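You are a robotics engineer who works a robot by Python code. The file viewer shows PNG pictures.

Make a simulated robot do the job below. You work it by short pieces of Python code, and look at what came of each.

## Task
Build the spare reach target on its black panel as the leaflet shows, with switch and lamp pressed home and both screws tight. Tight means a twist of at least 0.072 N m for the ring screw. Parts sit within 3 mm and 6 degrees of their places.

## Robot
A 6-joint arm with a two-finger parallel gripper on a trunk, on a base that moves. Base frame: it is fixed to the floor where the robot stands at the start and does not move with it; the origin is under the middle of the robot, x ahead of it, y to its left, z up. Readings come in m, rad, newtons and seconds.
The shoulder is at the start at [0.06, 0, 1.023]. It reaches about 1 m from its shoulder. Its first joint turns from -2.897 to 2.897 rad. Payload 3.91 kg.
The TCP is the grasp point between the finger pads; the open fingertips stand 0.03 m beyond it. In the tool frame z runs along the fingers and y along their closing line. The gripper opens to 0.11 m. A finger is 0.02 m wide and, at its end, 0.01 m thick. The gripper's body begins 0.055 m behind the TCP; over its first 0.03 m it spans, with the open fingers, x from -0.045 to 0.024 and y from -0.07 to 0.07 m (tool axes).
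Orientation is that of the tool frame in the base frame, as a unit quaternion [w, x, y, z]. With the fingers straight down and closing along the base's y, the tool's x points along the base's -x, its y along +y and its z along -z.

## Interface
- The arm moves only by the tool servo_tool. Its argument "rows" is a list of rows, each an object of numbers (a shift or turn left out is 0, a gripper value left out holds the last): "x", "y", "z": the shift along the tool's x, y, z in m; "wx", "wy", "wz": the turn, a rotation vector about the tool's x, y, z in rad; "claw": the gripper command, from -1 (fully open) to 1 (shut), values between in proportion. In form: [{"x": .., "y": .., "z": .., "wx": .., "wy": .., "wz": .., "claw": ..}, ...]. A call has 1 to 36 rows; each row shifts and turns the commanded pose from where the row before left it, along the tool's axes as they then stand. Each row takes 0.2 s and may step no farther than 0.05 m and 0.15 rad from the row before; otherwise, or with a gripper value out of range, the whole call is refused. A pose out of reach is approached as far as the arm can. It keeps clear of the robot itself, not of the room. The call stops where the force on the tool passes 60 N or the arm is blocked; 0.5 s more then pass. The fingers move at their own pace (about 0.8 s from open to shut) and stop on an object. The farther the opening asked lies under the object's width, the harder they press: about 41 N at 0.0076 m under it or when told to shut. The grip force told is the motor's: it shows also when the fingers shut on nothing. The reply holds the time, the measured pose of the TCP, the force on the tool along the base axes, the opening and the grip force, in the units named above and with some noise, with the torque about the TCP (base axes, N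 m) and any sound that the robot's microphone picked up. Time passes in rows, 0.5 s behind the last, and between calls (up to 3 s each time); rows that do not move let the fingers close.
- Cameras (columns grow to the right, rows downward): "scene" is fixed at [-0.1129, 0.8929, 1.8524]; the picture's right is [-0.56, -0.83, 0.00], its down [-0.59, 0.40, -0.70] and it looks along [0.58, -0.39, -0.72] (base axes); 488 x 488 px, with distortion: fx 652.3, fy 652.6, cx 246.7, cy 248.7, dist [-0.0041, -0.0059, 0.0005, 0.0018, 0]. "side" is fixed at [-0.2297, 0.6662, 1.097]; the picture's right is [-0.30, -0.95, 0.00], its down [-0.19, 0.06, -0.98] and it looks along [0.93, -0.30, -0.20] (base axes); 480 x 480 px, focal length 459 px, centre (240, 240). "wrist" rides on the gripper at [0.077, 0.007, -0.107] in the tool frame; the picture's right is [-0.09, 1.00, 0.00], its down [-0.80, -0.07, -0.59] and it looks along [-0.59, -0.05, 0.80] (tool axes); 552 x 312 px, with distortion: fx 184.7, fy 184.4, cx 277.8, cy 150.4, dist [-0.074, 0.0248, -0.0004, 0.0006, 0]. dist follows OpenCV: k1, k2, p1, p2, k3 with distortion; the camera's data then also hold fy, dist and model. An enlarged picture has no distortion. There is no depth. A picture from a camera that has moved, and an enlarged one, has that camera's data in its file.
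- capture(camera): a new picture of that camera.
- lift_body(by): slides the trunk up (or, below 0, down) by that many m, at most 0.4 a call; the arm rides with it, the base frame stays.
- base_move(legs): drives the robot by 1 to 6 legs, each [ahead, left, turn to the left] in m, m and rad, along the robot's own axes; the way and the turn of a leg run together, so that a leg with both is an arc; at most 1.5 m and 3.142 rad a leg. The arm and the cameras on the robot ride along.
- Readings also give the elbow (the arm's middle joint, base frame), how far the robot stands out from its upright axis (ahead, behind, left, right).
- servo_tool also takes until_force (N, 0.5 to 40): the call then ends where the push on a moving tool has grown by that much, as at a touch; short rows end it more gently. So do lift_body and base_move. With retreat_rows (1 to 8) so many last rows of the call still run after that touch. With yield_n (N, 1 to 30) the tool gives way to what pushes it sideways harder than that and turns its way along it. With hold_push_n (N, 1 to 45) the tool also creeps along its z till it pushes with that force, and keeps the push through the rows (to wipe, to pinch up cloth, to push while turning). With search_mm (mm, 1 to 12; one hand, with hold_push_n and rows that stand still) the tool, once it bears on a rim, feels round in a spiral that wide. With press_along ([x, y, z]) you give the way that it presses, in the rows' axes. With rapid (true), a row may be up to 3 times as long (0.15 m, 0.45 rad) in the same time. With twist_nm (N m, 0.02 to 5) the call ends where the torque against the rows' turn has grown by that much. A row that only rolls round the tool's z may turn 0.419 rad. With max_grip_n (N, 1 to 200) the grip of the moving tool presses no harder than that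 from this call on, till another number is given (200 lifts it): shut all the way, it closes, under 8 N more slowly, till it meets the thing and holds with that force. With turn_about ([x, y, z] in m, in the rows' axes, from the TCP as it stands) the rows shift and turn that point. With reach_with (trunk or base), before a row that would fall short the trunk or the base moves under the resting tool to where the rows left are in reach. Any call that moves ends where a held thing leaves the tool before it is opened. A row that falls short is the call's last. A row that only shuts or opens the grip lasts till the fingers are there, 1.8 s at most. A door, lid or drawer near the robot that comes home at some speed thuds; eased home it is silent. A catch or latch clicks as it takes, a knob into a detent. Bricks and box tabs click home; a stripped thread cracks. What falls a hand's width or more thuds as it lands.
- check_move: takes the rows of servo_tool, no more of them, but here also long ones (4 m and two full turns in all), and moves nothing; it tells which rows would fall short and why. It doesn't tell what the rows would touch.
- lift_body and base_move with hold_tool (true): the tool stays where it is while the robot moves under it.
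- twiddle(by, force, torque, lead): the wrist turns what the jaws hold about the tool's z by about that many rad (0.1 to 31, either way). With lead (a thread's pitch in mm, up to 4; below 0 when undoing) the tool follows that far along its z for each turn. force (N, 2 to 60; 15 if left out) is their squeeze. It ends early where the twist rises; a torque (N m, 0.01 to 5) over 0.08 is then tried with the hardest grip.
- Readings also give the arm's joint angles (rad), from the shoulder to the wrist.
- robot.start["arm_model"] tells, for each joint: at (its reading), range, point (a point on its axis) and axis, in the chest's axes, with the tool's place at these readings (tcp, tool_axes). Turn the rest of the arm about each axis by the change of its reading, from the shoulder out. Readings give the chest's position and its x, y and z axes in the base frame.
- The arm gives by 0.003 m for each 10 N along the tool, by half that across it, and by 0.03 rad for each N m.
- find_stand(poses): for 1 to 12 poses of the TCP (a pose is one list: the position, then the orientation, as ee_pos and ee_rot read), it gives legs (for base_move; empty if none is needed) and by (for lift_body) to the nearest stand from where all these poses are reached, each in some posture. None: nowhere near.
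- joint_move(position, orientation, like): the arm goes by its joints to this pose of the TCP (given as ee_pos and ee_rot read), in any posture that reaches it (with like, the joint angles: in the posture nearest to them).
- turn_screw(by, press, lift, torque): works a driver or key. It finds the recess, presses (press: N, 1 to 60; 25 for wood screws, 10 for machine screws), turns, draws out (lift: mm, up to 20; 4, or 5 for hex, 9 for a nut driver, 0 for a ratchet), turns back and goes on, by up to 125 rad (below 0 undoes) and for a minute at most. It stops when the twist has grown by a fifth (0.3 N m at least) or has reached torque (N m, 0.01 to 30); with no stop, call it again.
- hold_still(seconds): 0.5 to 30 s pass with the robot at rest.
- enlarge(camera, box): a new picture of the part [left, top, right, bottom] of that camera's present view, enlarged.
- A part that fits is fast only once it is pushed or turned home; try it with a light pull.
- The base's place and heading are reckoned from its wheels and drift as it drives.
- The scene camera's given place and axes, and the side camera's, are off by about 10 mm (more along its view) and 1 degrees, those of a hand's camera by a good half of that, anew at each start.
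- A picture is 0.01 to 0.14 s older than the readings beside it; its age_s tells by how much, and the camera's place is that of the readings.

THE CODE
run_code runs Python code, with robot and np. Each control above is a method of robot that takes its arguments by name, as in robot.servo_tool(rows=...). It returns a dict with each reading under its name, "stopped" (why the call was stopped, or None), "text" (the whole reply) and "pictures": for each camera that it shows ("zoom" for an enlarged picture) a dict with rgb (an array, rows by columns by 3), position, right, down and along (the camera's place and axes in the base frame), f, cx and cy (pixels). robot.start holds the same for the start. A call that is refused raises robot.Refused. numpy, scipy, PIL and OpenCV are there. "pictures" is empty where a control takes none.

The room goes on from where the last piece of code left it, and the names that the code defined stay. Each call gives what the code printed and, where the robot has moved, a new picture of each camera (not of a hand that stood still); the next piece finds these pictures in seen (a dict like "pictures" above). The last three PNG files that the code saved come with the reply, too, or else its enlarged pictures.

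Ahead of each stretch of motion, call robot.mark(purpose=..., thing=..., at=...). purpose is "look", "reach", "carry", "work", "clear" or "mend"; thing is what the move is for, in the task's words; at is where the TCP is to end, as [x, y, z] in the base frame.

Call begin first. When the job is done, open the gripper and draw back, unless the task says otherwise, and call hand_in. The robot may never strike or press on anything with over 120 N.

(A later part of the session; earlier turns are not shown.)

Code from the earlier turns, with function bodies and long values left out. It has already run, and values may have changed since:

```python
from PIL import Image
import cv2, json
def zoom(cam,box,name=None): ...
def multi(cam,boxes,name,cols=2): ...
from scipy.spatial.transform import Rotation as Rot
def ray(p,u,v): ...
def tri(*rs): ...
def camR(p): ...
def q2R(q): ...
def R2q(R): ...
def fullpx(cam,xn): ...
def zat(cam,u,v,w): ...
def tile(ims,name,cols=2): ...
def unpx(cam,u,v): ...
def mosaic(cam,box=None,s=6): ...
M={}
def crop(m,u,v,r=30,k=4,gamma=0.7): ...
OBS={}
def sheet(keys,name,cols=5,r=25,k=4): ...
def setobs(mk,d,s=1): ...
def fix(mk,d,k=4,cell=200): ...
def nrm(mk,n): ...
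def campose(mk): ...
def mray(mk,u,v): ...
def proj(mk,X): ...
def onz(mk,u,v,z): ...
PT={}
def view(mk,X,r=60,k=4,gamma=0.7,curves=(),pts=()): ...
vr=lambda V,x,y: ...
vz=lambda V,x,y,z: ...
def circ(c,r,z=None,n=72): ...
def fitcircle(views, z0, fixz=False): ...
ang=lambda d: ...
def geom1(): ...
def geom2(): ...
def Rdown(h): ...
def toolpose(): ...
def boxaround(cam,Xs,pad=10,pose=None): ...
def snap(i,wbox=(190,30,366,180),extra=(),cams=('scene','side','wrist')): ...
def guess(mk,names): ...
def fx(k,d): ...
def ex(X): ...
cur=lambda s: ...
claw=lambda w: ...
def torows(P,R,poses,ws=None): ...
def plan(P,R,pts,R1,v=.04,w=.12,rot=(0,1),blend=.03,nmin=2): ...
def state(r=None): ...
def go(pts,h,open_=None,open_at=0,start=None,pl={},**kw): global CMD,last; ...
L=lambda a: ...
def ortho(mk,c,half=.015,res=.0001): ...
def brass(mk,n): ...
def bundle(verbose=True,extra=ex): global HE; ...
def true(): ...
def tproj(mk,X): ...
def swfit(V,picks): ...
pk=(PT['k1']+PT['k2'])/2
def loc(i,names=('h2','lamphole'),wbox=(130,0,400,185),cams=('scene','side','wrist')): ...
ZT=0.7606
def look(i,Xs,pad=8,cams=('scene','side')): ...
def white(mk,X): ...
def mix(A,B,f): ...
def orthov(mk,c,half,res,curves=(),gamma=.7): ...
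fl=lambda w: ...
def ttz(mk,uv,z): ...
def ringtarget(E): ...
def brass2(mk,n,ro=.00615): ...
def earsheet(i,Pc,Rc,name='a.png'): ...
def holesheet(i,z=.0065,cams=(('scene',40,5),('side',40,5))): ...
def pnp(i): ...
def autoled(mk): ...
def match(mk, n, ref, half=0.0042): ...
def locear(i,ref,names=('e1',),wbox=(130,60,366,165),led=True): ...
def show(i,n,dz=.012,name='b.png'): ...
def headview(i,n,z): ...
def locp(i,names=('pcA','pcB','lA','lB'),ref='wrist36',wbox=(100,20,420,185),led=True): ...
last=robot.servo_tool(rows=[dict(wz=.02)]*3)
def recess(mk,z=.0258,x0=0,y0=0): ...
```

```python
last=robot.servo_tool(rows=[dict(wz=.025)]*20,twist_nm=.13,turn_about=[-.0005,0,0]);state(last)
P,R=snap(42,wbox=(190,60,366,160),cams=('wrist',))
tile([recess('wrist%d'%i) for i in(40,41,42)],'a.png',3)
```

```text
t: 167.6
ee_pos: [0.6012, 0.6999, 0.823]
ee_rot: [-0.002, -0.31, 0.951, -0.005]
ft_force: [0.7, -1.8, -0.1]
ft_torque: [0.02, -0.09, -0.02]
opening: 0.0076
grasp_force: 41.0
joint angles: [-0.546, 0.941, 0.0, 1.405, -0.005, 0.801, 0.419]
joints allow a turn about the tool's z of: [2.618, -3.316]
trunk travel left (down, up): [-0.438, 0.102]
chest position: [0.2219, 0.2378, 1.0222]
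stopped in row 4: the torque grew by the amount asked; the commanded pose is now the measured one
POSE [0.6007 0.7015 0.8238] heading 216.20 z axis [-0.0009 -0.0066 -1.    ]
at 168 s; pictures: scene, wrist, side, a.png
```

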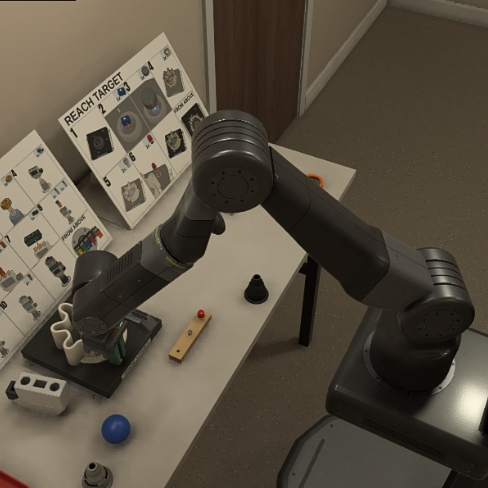

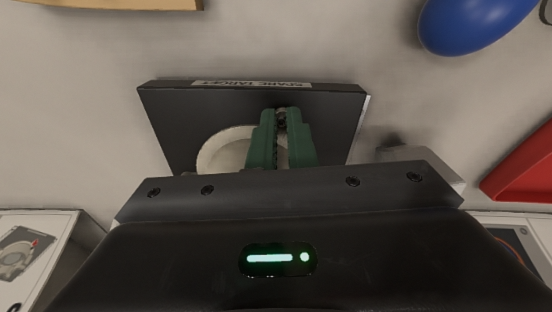

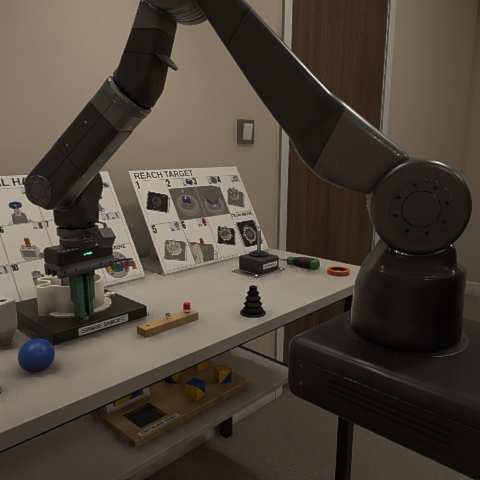

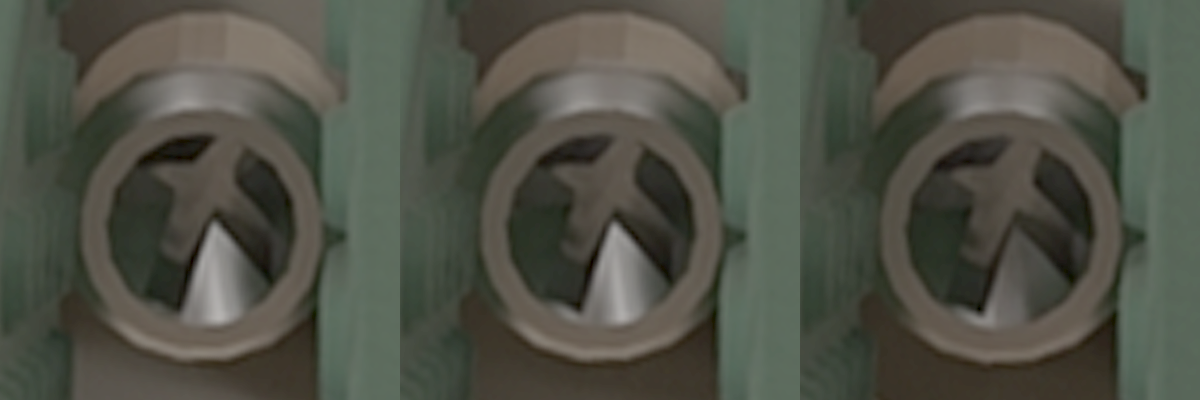

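```python
robot.mark(purpose='clear',thing='first ring screw',at=L(PT['h2']+[0,0,.06]))
last=robot.servo_tool(rows=[{'claw':claw(.018)}]);state(last)
S=(np.array([.6012,.7016,.8237]),Rot.from_rotvec([-.003,0,0]).as_matrix()@Rdown(216.2))
sg=np.r_[PT['s1'][:2],PT['s1'][2]+.0256]
robot.mark(purpose='reach',thing='second ring screw',at=L(sg))
go([S[0]+[-.002,0,.026],np.r_[sg[:2],.845],sg+[0,0,.012]],295,start=S,pl=dict(v=.03,w=.14,rot=(.15,.92),blend=.014))
P,R=snap(43,wbox=(190,20,366,175),extra=list(circ(pk,.1)))
guess('wrist43',['s1'])
im=Image.fromarray(M['wrist43']['rgb']);im.save('a.png')
fl=lambda w:[[P+R@np.array([x,s*(w/2+.001),z]) for x,z in((.0095,0),(.0095,.03),(-.0095,.03),(-.0095,0))] for s in(1,-1)]
Vw=view('wrist43',PT['s1'],50,6);Va=view('side43',PT['s1']+[0,0,.008],60,5,curves=fl(.018));Vb=view('scene43',PT['s1']+[0,0,.008],60,5,curves=fl(.018));tile([Vw,Va,Vb],'b.png',3)
hs=holesheet(43);tile(hs,'c.png',4)
```

```text
t: 168.4
ee_pos: [0.6019, 0.6998, 0.8224]
ee_rot: [-0.002, -0.311, 0.95, -0.005]
ft_force: [0.7, 0.1, 0.5]
mean force: [0.54, -0.68, -0.25]
ft_torque: [0.02, 0.02, -0.02]
opening: 0.0175
grasp_force: 0.1
joint angles: [-0.548, 0.941, 0.0, 1.405, -0.005, 0.803, 0.419]
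joints allow a turn about the tool's z of: [2.618, -3.316]
trunk travel left (down, up): [-0.438, 0.102]
chest position: [0.2218, 0.2379, 1.0222]
POSE [0.6015 0.7019 0.8233] heading 216.18 z axis [ 0.0001 -0.0077 -1.    ]
t: 171.8
ee_pos: [0.5854, 0.5509, 0.8256]
ee_rot: [0.0, 0.844, -0.537, 0.001]
ft_force: [0.7, 0.3, 0.2]
ft_torque: [0.03, 0.03, -0.01]
opening: 0.0175
grasp_force: 0.0
joint angles: [-0.396, 0.785, 0.0, 1.799, -0.007, 0.559, -1.107]
joints allow a turn about the tool's z of: [4.014, -1.92]
trunk travel left (down, up): [-0.438, 0.102]
chest position: [0.2218, 0.2374, 1.0222]
POSE [0.5847 0.5503 0.8237] heading 295.17 z axis [ 0.0016 -0.0042 -1.    ]
rows 15 err mm [ 0.0364 -1.974  -0.9478] deg [-0.2397 -0.0925  0.1683]
at 172 s; pictures: scene, wrist, side, a.png, b.png, c.png
```

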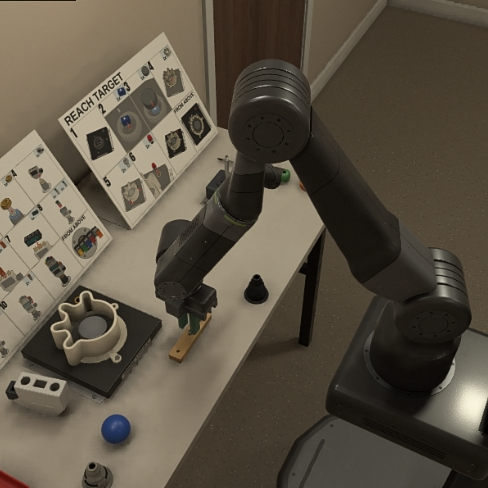

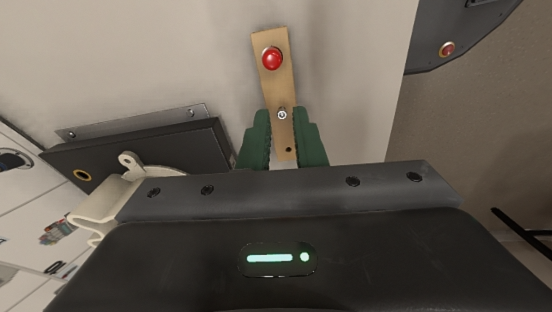

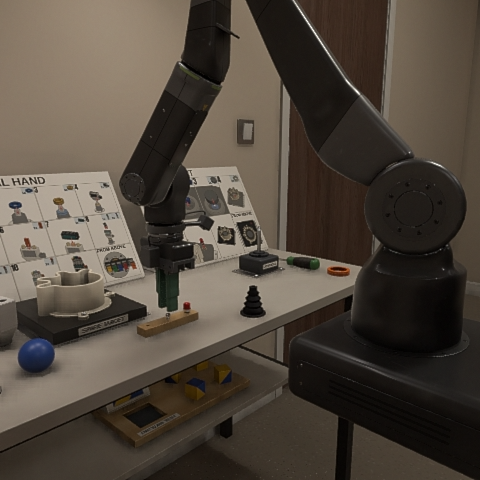

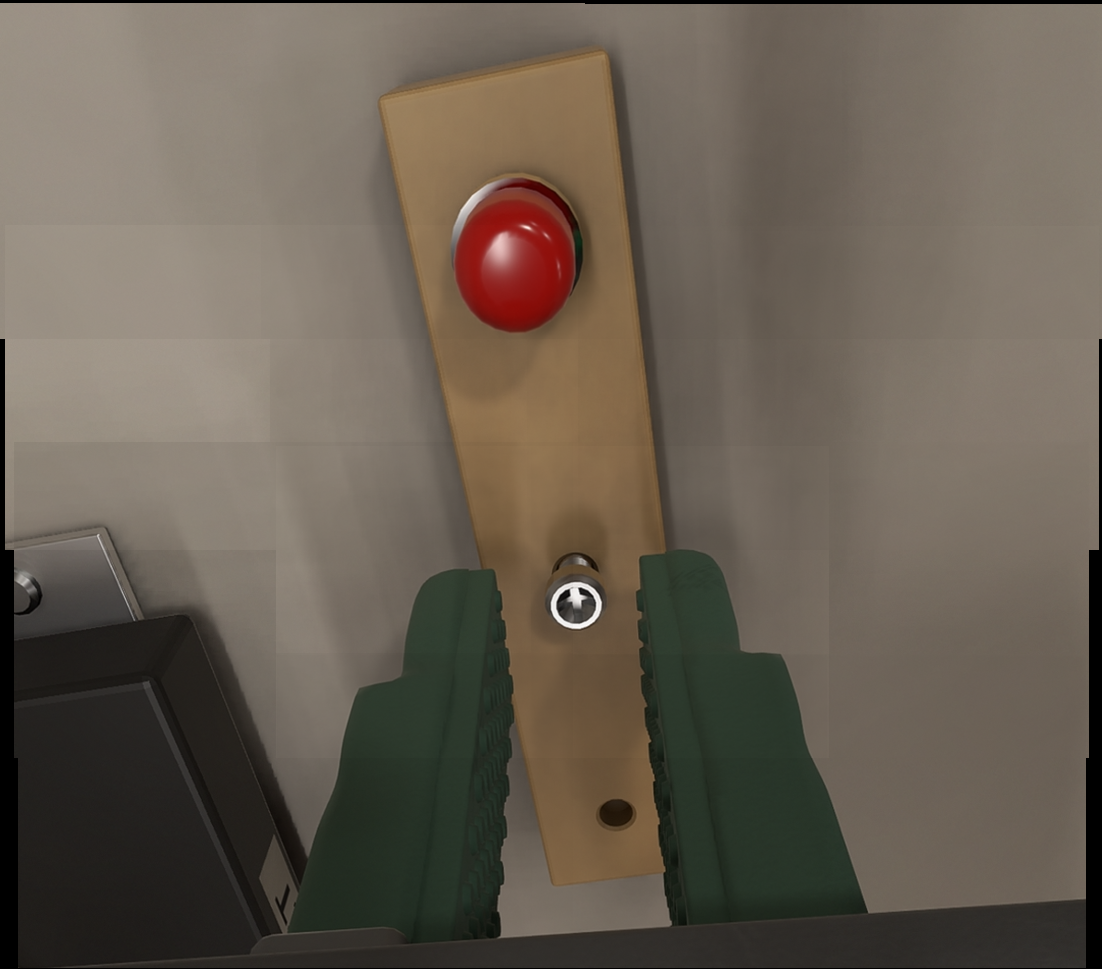

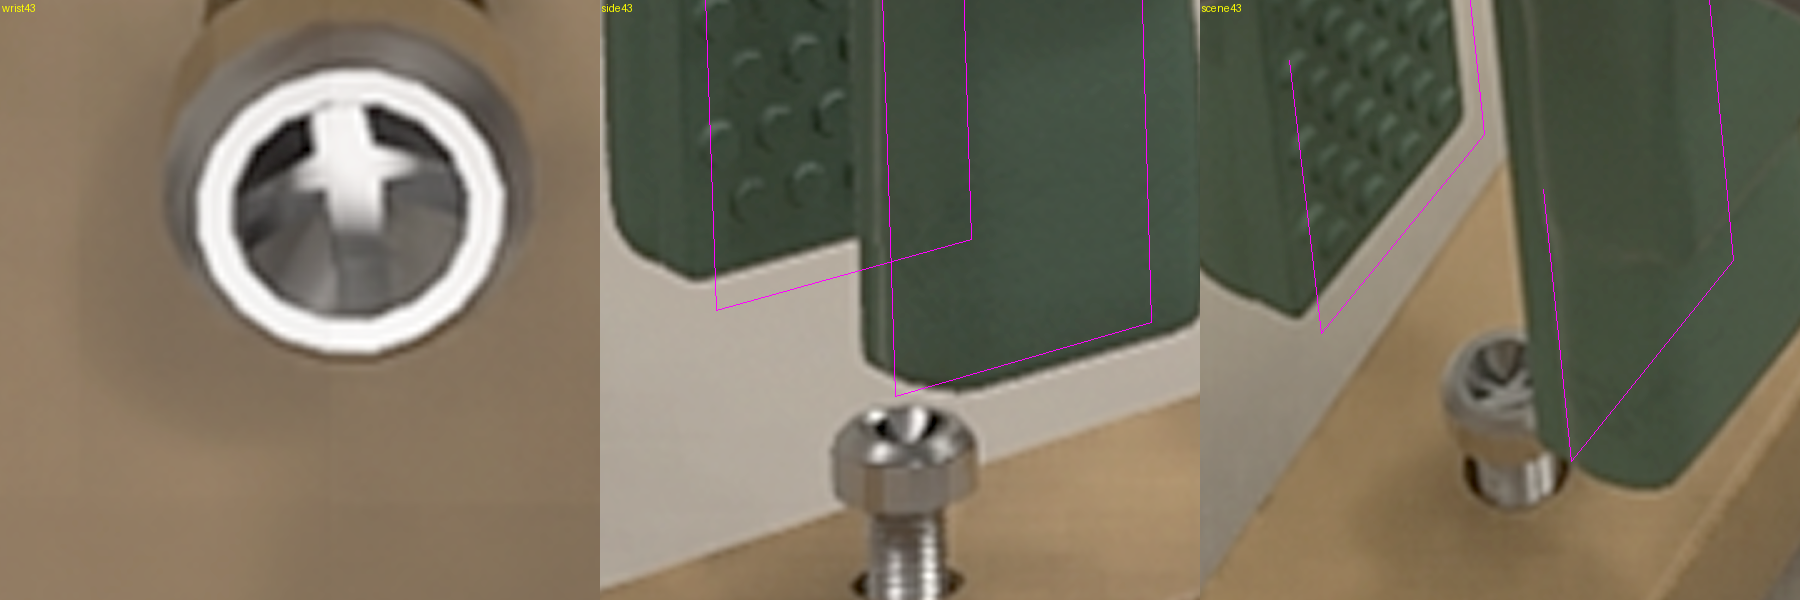

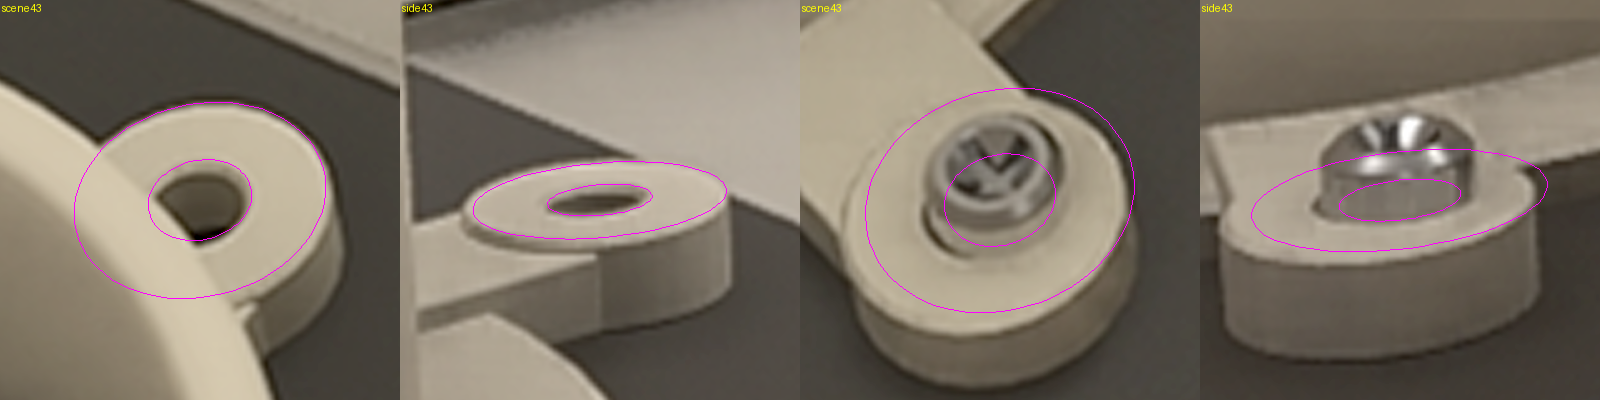

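```python
PT['e1']=tri(vr(hs[0],198,206),vr(hs[1],193,203))[0];print('ear1 off',(PT['e1']-PT['h1'])*1e3)
PT['t_b']=np.array([-.0095,-.0098,.03]);PT['t_a']=np.array([.0095,-.0098,.03])
OBS['wrist43']={'s1':np.array(Vw['px'](351,211))};OBS['side43']={'t_b':np.array(Va['px'](93,283))};OBS['scene43']={'t_b':np.array(Vb['px'](98,321)),'t_a':np.array(Vb['px'](265,117))}
Pc,Rc=pnp(43);d=Rc.T@(PT['s1']-Pc);print('screw top in tool',d)
PT['wh']=onz('wrist43',616.5,814,.7762);PT['wA']=onz('wrist43',383,100,.7762);PT['wB']=onz('wrist43',605,54,.7762)
dz=d[2]-.0256
last=robot.servo_tool(rows=[dict(x=float(d[0]*.7),y=float(d[1]*.7),z=float(dz*.3)),dict(z=float(dz*.4)),dict(z=float(dz*.2)),dict(z=float(dz*.1))]);state(last)
P,R=snap(44,wbox=(190,10,366,175))
for n in('s1','wA','wB'): match('wrist44',n,'wrist43',.005)
Pc,Rc=pnp(44);print('screw top in tool',Rc.T@(PT['s1']-Pc))
fl=lambda w:[[Pc+Rc@np.array([x,s*(w/2+.001),z]) for x,z in((.0095,0),(.0095,.03),(-.0095,.03),(-.0095,0))] for s in(1,-1)]
tile([view('wrist44',PT['s1'],120,2),view('side44',PT['s1'],60,4,curves=fl(.0176)),view('scene44',PT['s1'],60,4,curves=fl(.0176))],'a.png',3)
```

```text
ear1 off [-0.3986  0.4124  6.4758]
PnP [0.5854 0.5517 0.8257] heading 295.15 z [ 0.0018 -0.0043 -1.    ] corr [ 0.66  1.46  1.99 -0.1  -0.2  -0.31] res [-0.8  1.4 -0.1 -1.1  0.  -0.4 -1.3  1.6]
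screw top in tool [-0.0009  0.0004  0.0386]
t: 172.9
ee_pos: [0.5846, 0.5515, 0.8125]
ee_rot: [0.001, 0.844, -0.537, 0.002]
ft_force: [0.7, -0.5, -0.7]
ft_torque: [0.04, -0.02, 0.03]
opening: 0.0175
grasp_force: 0.0
joint angles: [-0.4, 0.817, 0.0, 1.799, -0.007, 0.527, -1.103]
joints allow a turn about the tool's z of: [4.014, -1.92]
trunk travel left (down, up): [-0.438, 0.102]
chest position: [0.2218, 0.2374, 1.0222]
POSE [0.5845 0.551  0.8124] heading 295.11 z axis [ 0.0007 -0.0045 -1.    ]
wrist44 s1 score 0.98 [ 0.2  -1.75  0.  ]
wrist44 wA score 0.99 [-0.05 -1.4   0.  ]
wrist44 wB score 0.47 [ 0.1 -1.3  0. ]
PnP [0.5844 0.5523 0.8132] heading 295.10 z [ 0.0007 -0.0044 -1.    ] corr [-0.04  1.29  0.89  0.03  0.03 -0.14] res [-0.2  0.1 -0.   0.1  0.1 -0.1]
screw top in tool [ 0.     -0.0002  0.0261]
at 173 s; pictures: scene, wrist, side, a.png
```

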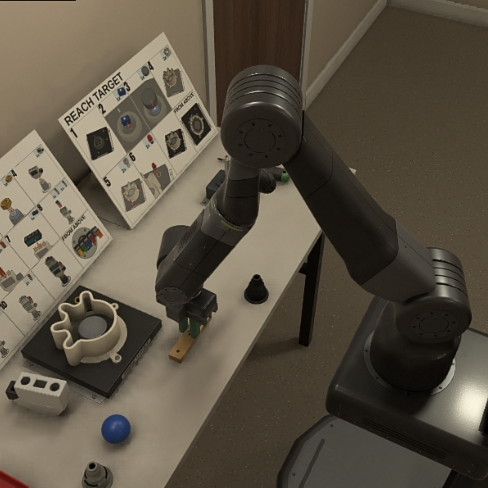

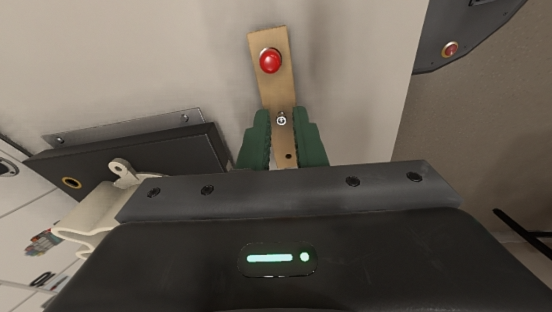

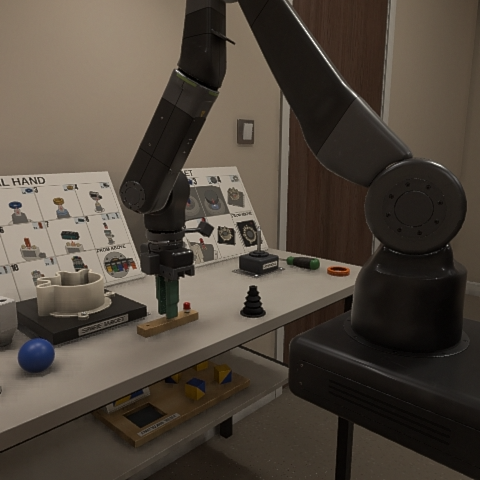

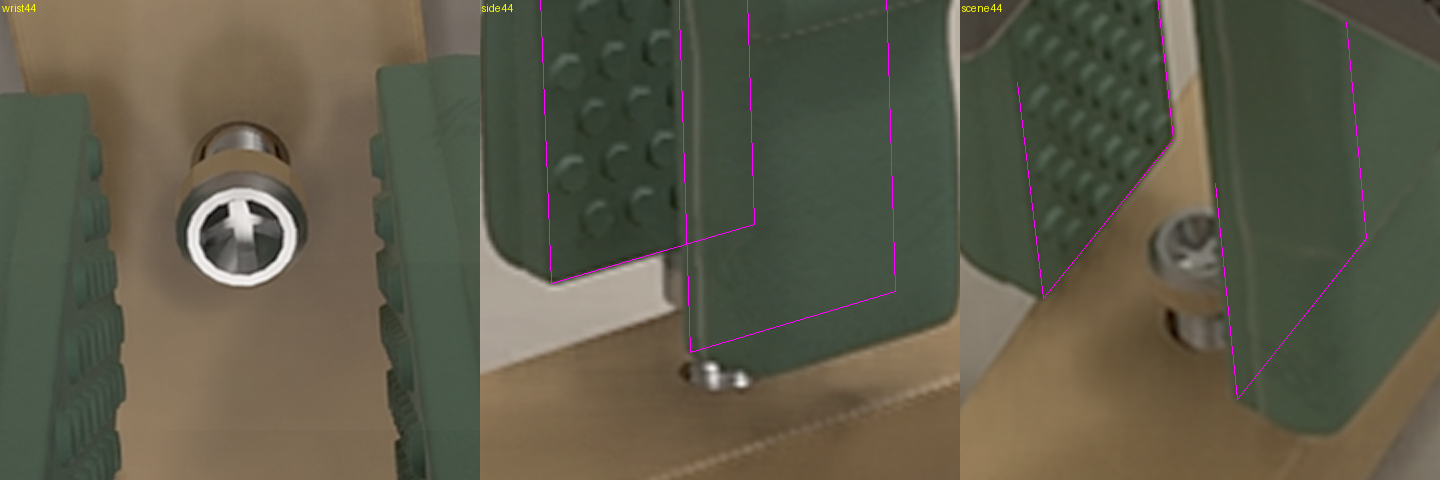

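```python
last=robot.servo_tool(rows=[{'claw':1}],max_grip_n=25);state(last)
if .007<last['opening']<.0092:
    hv=PT['h1']+[0,0,.0065+.0417+.007]
    robot.mark(purpose='carry',thing='second ring screw',at=L(PT['h1']+[0,0,.0412]))
    Rh=Rot.from_rotvec([-.002,0,0]).as_matrix()@Rdown(295.05)
    ps=[(Pc+[0,0,z],Rh) for z in(.003,.009,.018)]+plan(Pc+[0,0,.018],Rh,[Pc+[0,0,.04],hv+[0,0,.012],hv],Rdown(372),v=.03,w=.14,rot=(0,.92),blend=.02)
    last=robot.servo_tool(rows=torows(Pc,Rh,ps));CMD=ps[-1];state(last)
    P,R=snap(45,wbox=(100,0,420,185))
    im=Image.fromarray(M['wrist45']['rgb']);im.resize((im.width//2,im.height//2),Image.LANCZOS).save('a.png')
    c0=PT['h1']+[0,0,.014]
    Va=view('side45',c0,60,5);Vb=view('scene45',c0,60,5);Vw=view('wrist45',c0,120,2.5);tile([Va,Vb,Vw],'b.png',3)
```

```text
t: 173.9
ee_pos: [0.5846, 0.5514, 0.8128]
ee_rot: [0.003, 0.844, -0.537, 0.001]
ft_force: [0.2, -0.3, 1.5]
mean force: [-0.02, -0.02, 0.34]
ft_torque: [0.02, 0.03, -0.01]
opening: 0.0081
grasp_force: 31.7
joint angles: [-0.4, 0.817, 0.0, 1.798, -0.007, 0.532, -1.103]
joints allow a turn about the tool's z of: [4.014, -1.92]
trunk travel left (down, up): [-0.438, 0.102]
chest position: [0.2213, 0.2384, 1.022]
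POSE [0.5845 0.5524 0.813 ] heading 295.04 z axis [-0.0012 -0.0068 -1.    ]
t: 177.5
ee_pos: [0.721, 0.652, 0.8401]
ee_rot: [0.003, 0.994, 0.105, 0.0]
ft_force: [-0.3, 0.1, 0.6]
ft_torque: [-0.01, 0.0, -0.02]
opening: 0.008
grasp_force: 32.0
joint angles: [-0.325, 0.981, 0.0, 1.241, -0.003, 0.92, -2.525]
joints allow a turn about the tool's z of: [5.411, -0.349]
trunk travel left (down, up): [-0.438, 0.102]
chest position: [0.222, 0.2388, 1.0237]
POSE [0.7204 0.6514 0.8413] heading 12.04 z axis [-0.0004 -0.006  -1.    ]
at 178 s; pictures: scene, wrist, side, a.png, b.png
```

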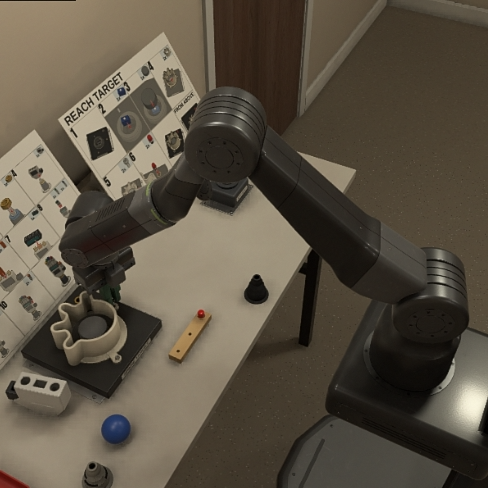

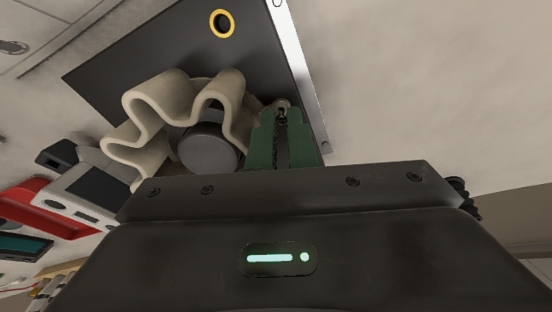

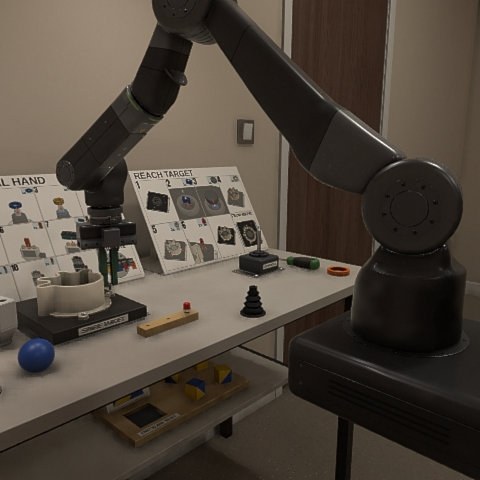

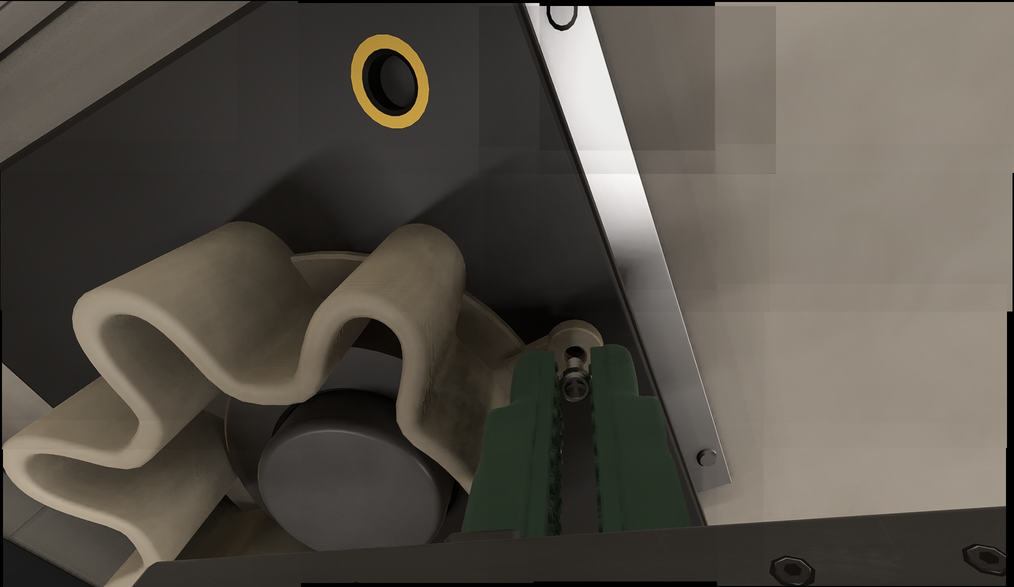

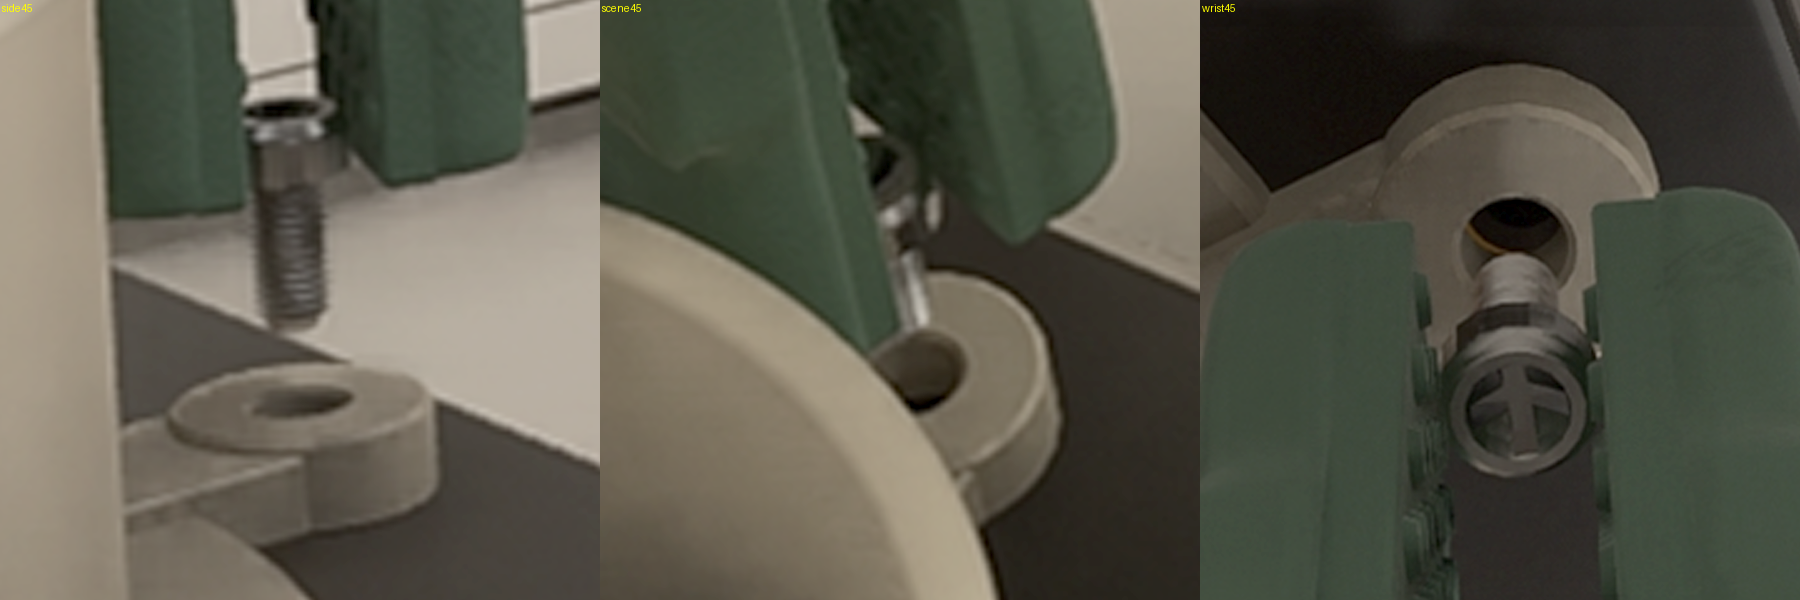

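```python
brass('wrist45','lamphole');OBS['wrist45']['e1']=np.array(Vw['px'](1515-1200,249))
PT['t_d']=np.array([-.0095,.005,.03])
OBS['side45']={'t_d':np.array(Va['px'](387,187))};OBS['scene45']={'t_d':np.array(Vb['px'](1015-600,246))}
Pc,Rc=pnp(45)
hd=tri(vr(Vw,1517-1200,413),vr(Va,284,109));print('head',hd,Rc.T@(hd[0]-Pc))
tip=Rc.T@(hd[0]-Pc)+[0,0,.0155]
de=Rc.T@(PT['e1']-Pc)-tip;dt=Rc.T@(PT['h1']-Pc)-tip;print('ear',de,'thread',dt)
tile([view('side45',PT['h1']+[0,0,.014],60,5,pts=[Pc+Rc@tip,PT['e1']])],'a.png',1)
```

```text
wrist45 lamphole size 18.1 18.2 off mm [ 0.6206 -1.323   0.    ]
PnP [0.7199 0.6528 0.8407] heading 12.08 z [-0.0008 -0.0064 -1.    ] corr [-0.55  1.46 -0.56 -0.33  0.36  0.61] res [ 0.1  0.5  0.5 -0.5  0.8 -0.   0.2  0.3]
head (array([0.7197, 0.6525, 0.8145]), [0.0002, 0.0002]) [-0.0001  0.0001  0.0262]
ear [-0.0002 -0.      0.0059] thread [0.0001 0.0004 0.0124]
at 178 s; pictures: a.png
```

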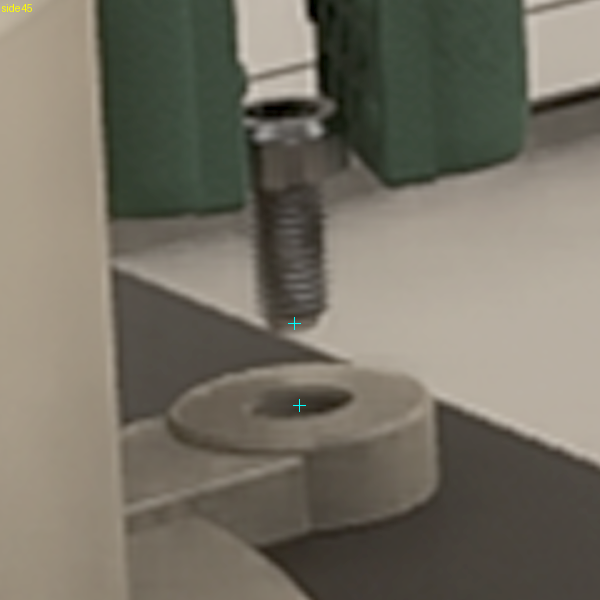

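```python
last=robot.servo_tool(rows=[dict(y=.0002,z=.002),dict(z=.002)]+[dict(z=.0015)]*8,until_force=4);state(last)
def loc1(i):
    snap(i,wbox=(190,0,366,160));brass('wrist%s'%i,'lamphole');match('wrist%s'%i,'rv','wrist45',.005);Pc,Rc=pnp(i)
    print('tips above ear %.4f'%(Pc[2]-.03-PT['h1'][2]-.0065),'axis in tool',Rc.T@(PT['h1']+[0,0,.01]-Pc));return Pc,Rc
PT['rv']=onz('wrist45',709*2+.5,459*2+.5,ZT+.0055)
Pc,Rc=loc1(46);print('thread from tip',Rc.T@(PT['h1']-Pc)-tip)
show(46,'h1')
```

```text
t: 179.9
ee_pos: [0.7197, 0.6503, 0.8261]
ee_rot: [0.003, 0.995, 0.104, 0.001]
ft_force: [1.5, -1.2, 0.3]
ft_torque: [-0.04, -0.03, 0.01]
opening: 0.008
grasp_force: 31.4
joint angles: [-0.325, 1.0, 0.0, 1.246, -0.007, 0.895, -2.522]
joints allow a turn about the tool's z of: [5.411, -0.349]
trunk travel left (down, up): [-0.438, 0.102]
chest position: [0.2221, 0.2388, 1.0237]
stopped in row 9: the force on the tool changed by as much as was asked; the commanded pose now lies on the row's line, as far along as the tool got
POSE [0.7201 0.6502 0.8273] heading 12.07 z axis [ 0.0009 -0.0064 -1.    ]
wrist46 lamphole size 18.0 18.0 off mm [ 0.3094 -2.0602  0.    ]
wrist46 rv score 0.99 [ 0.7 -1.7  0. ]
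PnP [0.7198 0.6521 0.8278] heading 12.06 z [ 0.0008 -0.0062 -1.    ] corr [-0.28  1.9   0.55  0.16  0.06 -0.14] res [-0.  -0.  -0.1  0.1]
tips above ear 0.0047 axis in tool [ 0.0001 -0.      0.0312]
thread from tip [ 0.0002 -0.0002 -0.0005]
at 180 s; pictures: scene, wrist, side, b.png
```

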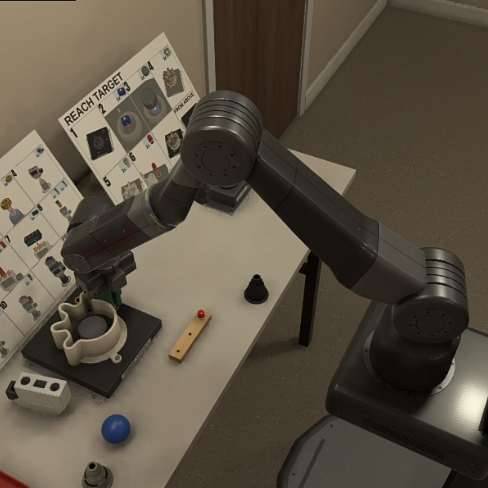

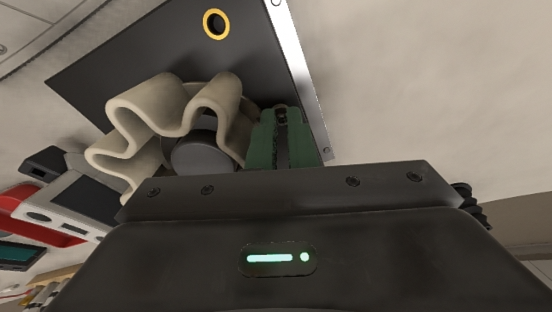

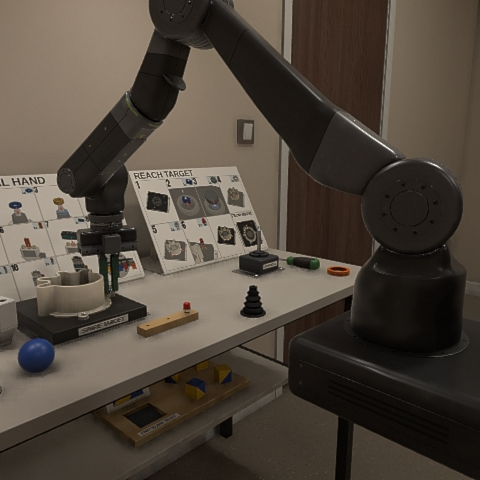

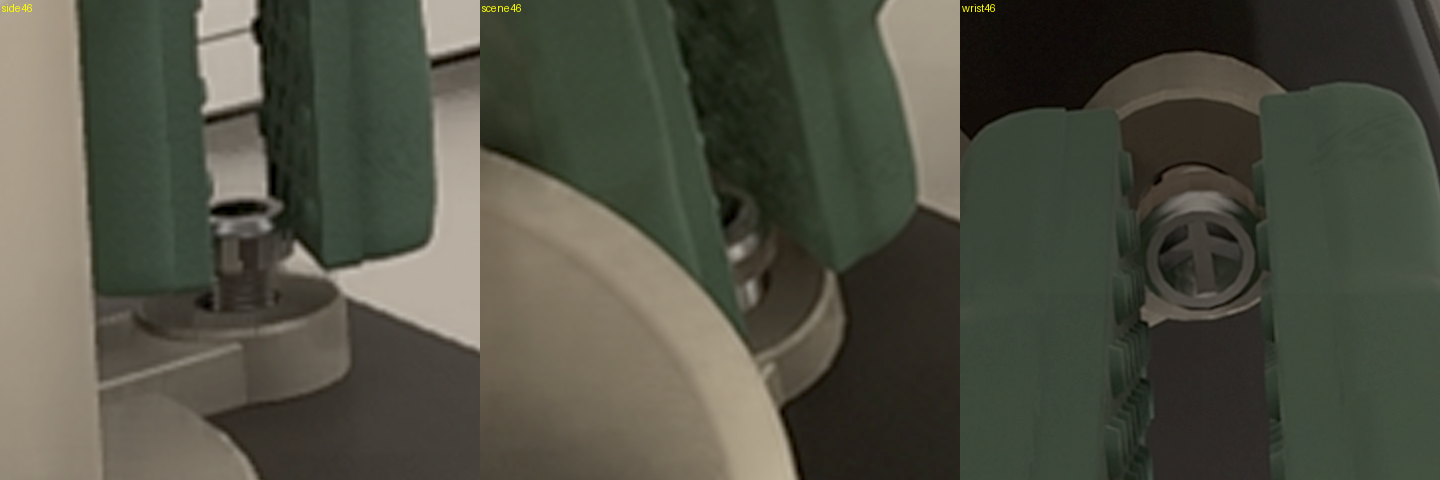

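```python
robot.mark(purpose='work',thing='second ring screw',at=L(PT['h1']+[0,0,.037]))
def roll(a,mx=.41):
    n=2
    while True:
        sp=np.minimum(1,np.minimum(np.arange(n)+1,n-np.arange(n))/2.5);s=sp/sp.sum()*a
        if np.abs(s).max()<=mx: return [dict(wz=float(x)) for x in s]
        n+=1
rows=[dict(x=.00015,y=.0002,z=.00066)]+roll(5.2)
ck=robot.check_move(rows=rows)['text'];print(ck)
if 'every row is in reach' in ck:
    last=robot.servo_tool(rows=rows,twist_nm=.1);state(last)
    look('47',[PT['h1']]);tile([view('side47',PT['h1']+[0,0,.012],60,4),view('scene47',PT['h1']+[0,0,.012],60,4)],'a.png')
    if not last['stopped']:
        last=robot.servo_tool(rows=[{'claw':claw(.0132)}]+roll(-5.2));state(last)
        Pc,Rc=loc1(48);show(48,'h1')
```

```text
every row is in reach
t: 183.5
ee_pos: [0.72, 0.6506, 0.8263]
ee_rot: [0.0, 0.798, 0.603, -0.002]
ft_force: [0.4, 0.2, -0.3]
ft_torque: [0.02, 0.0, -0.02]
opening: 0.0077
grasp_force: 31.4
joint angles: [-0.323, 1.002, 0.0, 1.244, 0.0, 0.897, 2.667]
joints allow a turn about the tool's z of: [0.349, -5.585]
trunk travel left (down, up): [-0.438, 0.102]
chest position: [0.222, 0.2389, 1.0237]
POSE [0.7201 0.6507 0.8276] heading 74.26 z axis [-0.0027 -0.002  -1.    ]
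t: 187.3
ee_pos: [0.7191, 0.6513, 0.8265]
ee_rot: [0.002, 0.994, 0.105, -0.002]
ft_force: [0.3, 0.1, -0.8]
ft_torque: [-0.01, 0.03, 0.01]
opening: 0.0128
grasp_force: 0.0
joint angles: [-0.325, 1.002, 0.0, 1.243, -0.003, 0.901, -2.527]
joints allow a turn about the tool's z of: [5.411, -0.349]
trunk travel left (down, up): [-0.438, 0.102]
chest position: [0.222, 0.2388, 1.0237]
POSE [0.7195 0.6498 0.8282] heading 12.24 z axis [-0.001  -0.0054 -1.    ]
wrist48 lamphole size 18.1 18.2 off mm [-0.4232 -2.399   0.    ]
wrist48 rv score 0.99 [ 0.5 -3.9  0. ]
PnP [0.7195 0.6529 0.8276] heading 11.85 z [-0.0027 -0.0055 -1.    ] corr [ 0.01  3.11 -0.59 -0.11  1.65 -6.85] res [ 0.8 -0.8 -1.7  1.3]
tips above ear 0.0045 axis in tool [0.0003 0.0008 0.031 ]
at 187 s; pictures: scene, wrist, side, a.png, b.png
```

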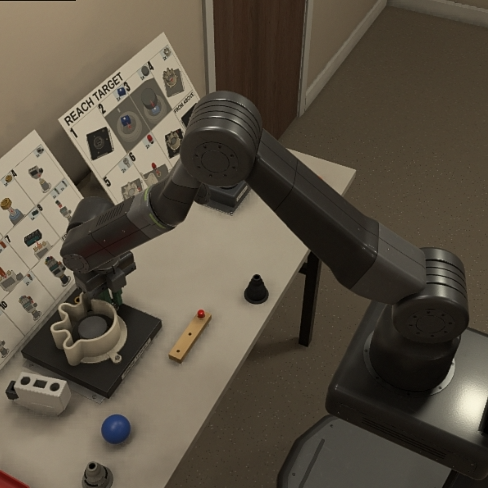

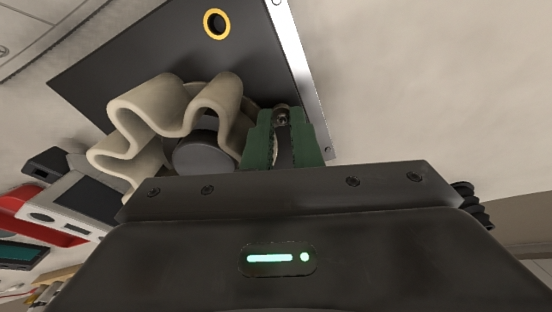

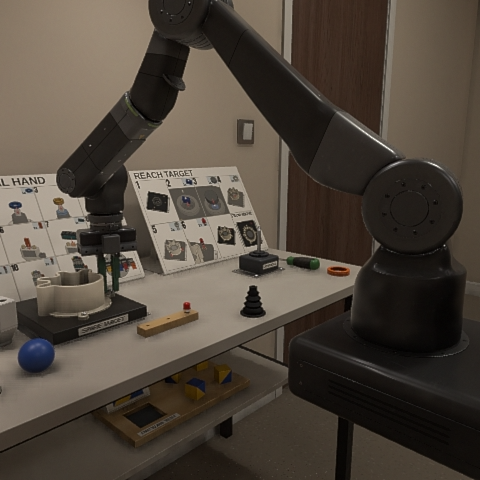

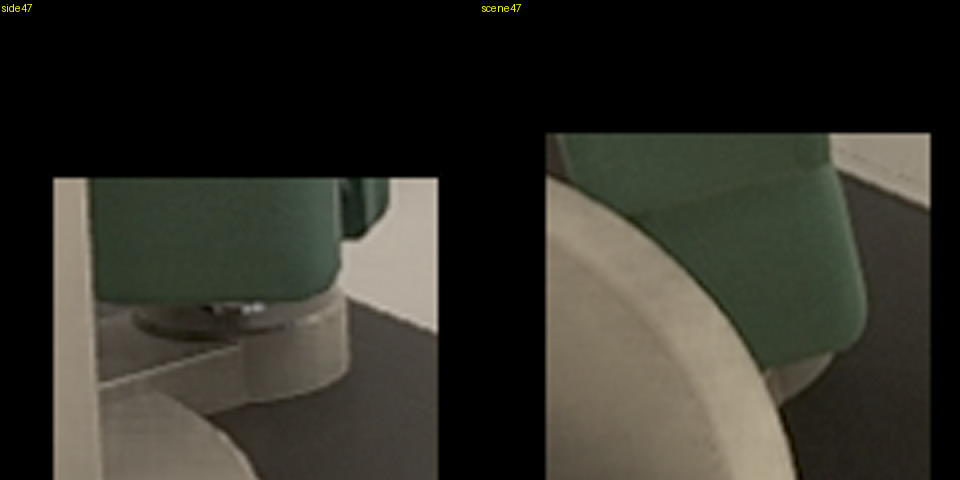

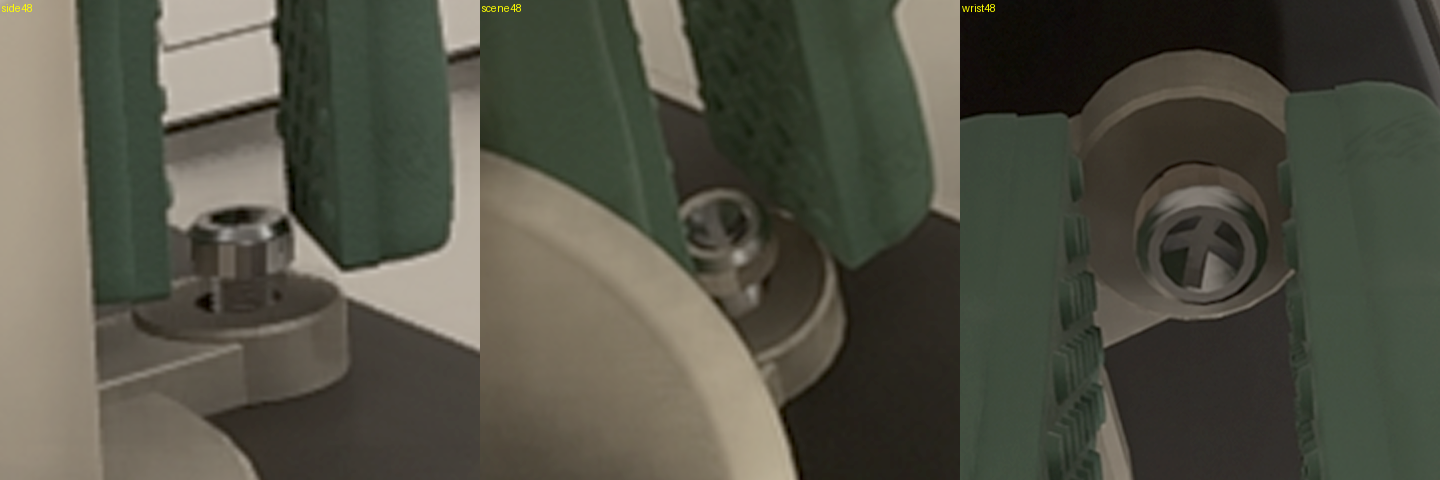

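```python
def headz(i,n='h1'):
    # height of the head from the side view, by matching it to picture 48
    u,v=proj('side48',PT[n]+[0,0,.0135]);T=crop(M['side48'],u,v,11,6,1)[18:-30]
    u,v=proj('side%s'%i,PT[n]+[0,0,.0135]);A_=crop(M['side%s'%i],u,v,26,6,1)
    sc=cv2.matchTemplate(A_[:,80:-80],T,cv2.TM_CCOEFF_NORMED);y,x=np.unravel_index(sc.argmax(),sc.shape)
    k=proj('side48',PT[n])[1]-proj('side48',PT[n]+[0,0,.001])[1];return (y-108)/6/k,sc.max()
vs=[]
for j in range(4):
    last=robot.servo_tool(rows=[dict(z=.0004 if j==0 else .0003,y=.0003 if j==0 else 0),{'claw':1},dict(z=.00036)]+roll(5.2),twist_nm=.08,max_grip_n=16)
    print(j,last['t'],last['stopped'],last['ft_force'],last['opening'],last['grasp_force'],last.get('heard'))
    if last['stopped']: break
    last=robot.servo_tool(rows=[{'claw':claw(.0132)}]+roll(-5.2));print('  back',last['t'],last['stopped'],last['ft_force'],last['opening'],last.get('heard'))
    look('49_%d'%j,[PT['h1']+[0,0,.012]],14);dzh=headz('49_%d'%j);print('  sunk',dzh);vs.append(view('side49_%d'%j,PT['h1']+[0,0,.012],60,4))
    if last['stopped'] or dzh[0]<.66*(j+1)-.5: break
tile(vs,'a.png',4)
Pc,Rc=loc1(50)
```

```text
0 191.6 None [2.1, 2.3, 0.4] 0.0081 20.1 None
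  back 195.4 None [0.4, -0.1, 0.0] 0.0132 None
  sunk (np.float64(0.6088307764180407), np.float32(0.97434497))
1 199.9 None [-0.7, -0.1, 0.1] 0.0082 16.8 None
  back 203.9 None [0.7, -0.4, 1.2] 0.0134 None
  sunk (np.float64(1.2785446304778854), np.float32(0.9707))
2 208.4 None [-2.1, -1.0, 0.1] 0.0082 15.8 None
  back 212.2 None [-0.6, -0.5, 0.2] 0.0129 None
  sunk (np.float64(2.009141562179534), np.float32(0.97936934))
3 216.6 None [1.4, -0.3, -0.8] 0.0081 13.4 None
  back 220.6 None [0.4, 0.1, -0.2] 0.0133 None
  sunk (np.float64(2.617972338597575), np.float32(0.9603432))
wrist50 lamphole size 18.1 18.2 off mm [-1.3314 -1.7701  0.    ]
wrist50 rv score 0.99 [-0.85 -2.85  0.  ]
PnP [0.7195 0.6521 0.8244] heading 11.94 z [ 0.0004 -0.0063 -1.    ] corr [ 1.05  2.27 -0.53 -0.06  0.98 -4.44] res [ 0.5 -0.5 -1.1  0.8]
tips above ear 0.0013 axis in tool [0.0003 0.0001 0.0278]
at 221 s; pictures: scene, wrist, side, a.png
```

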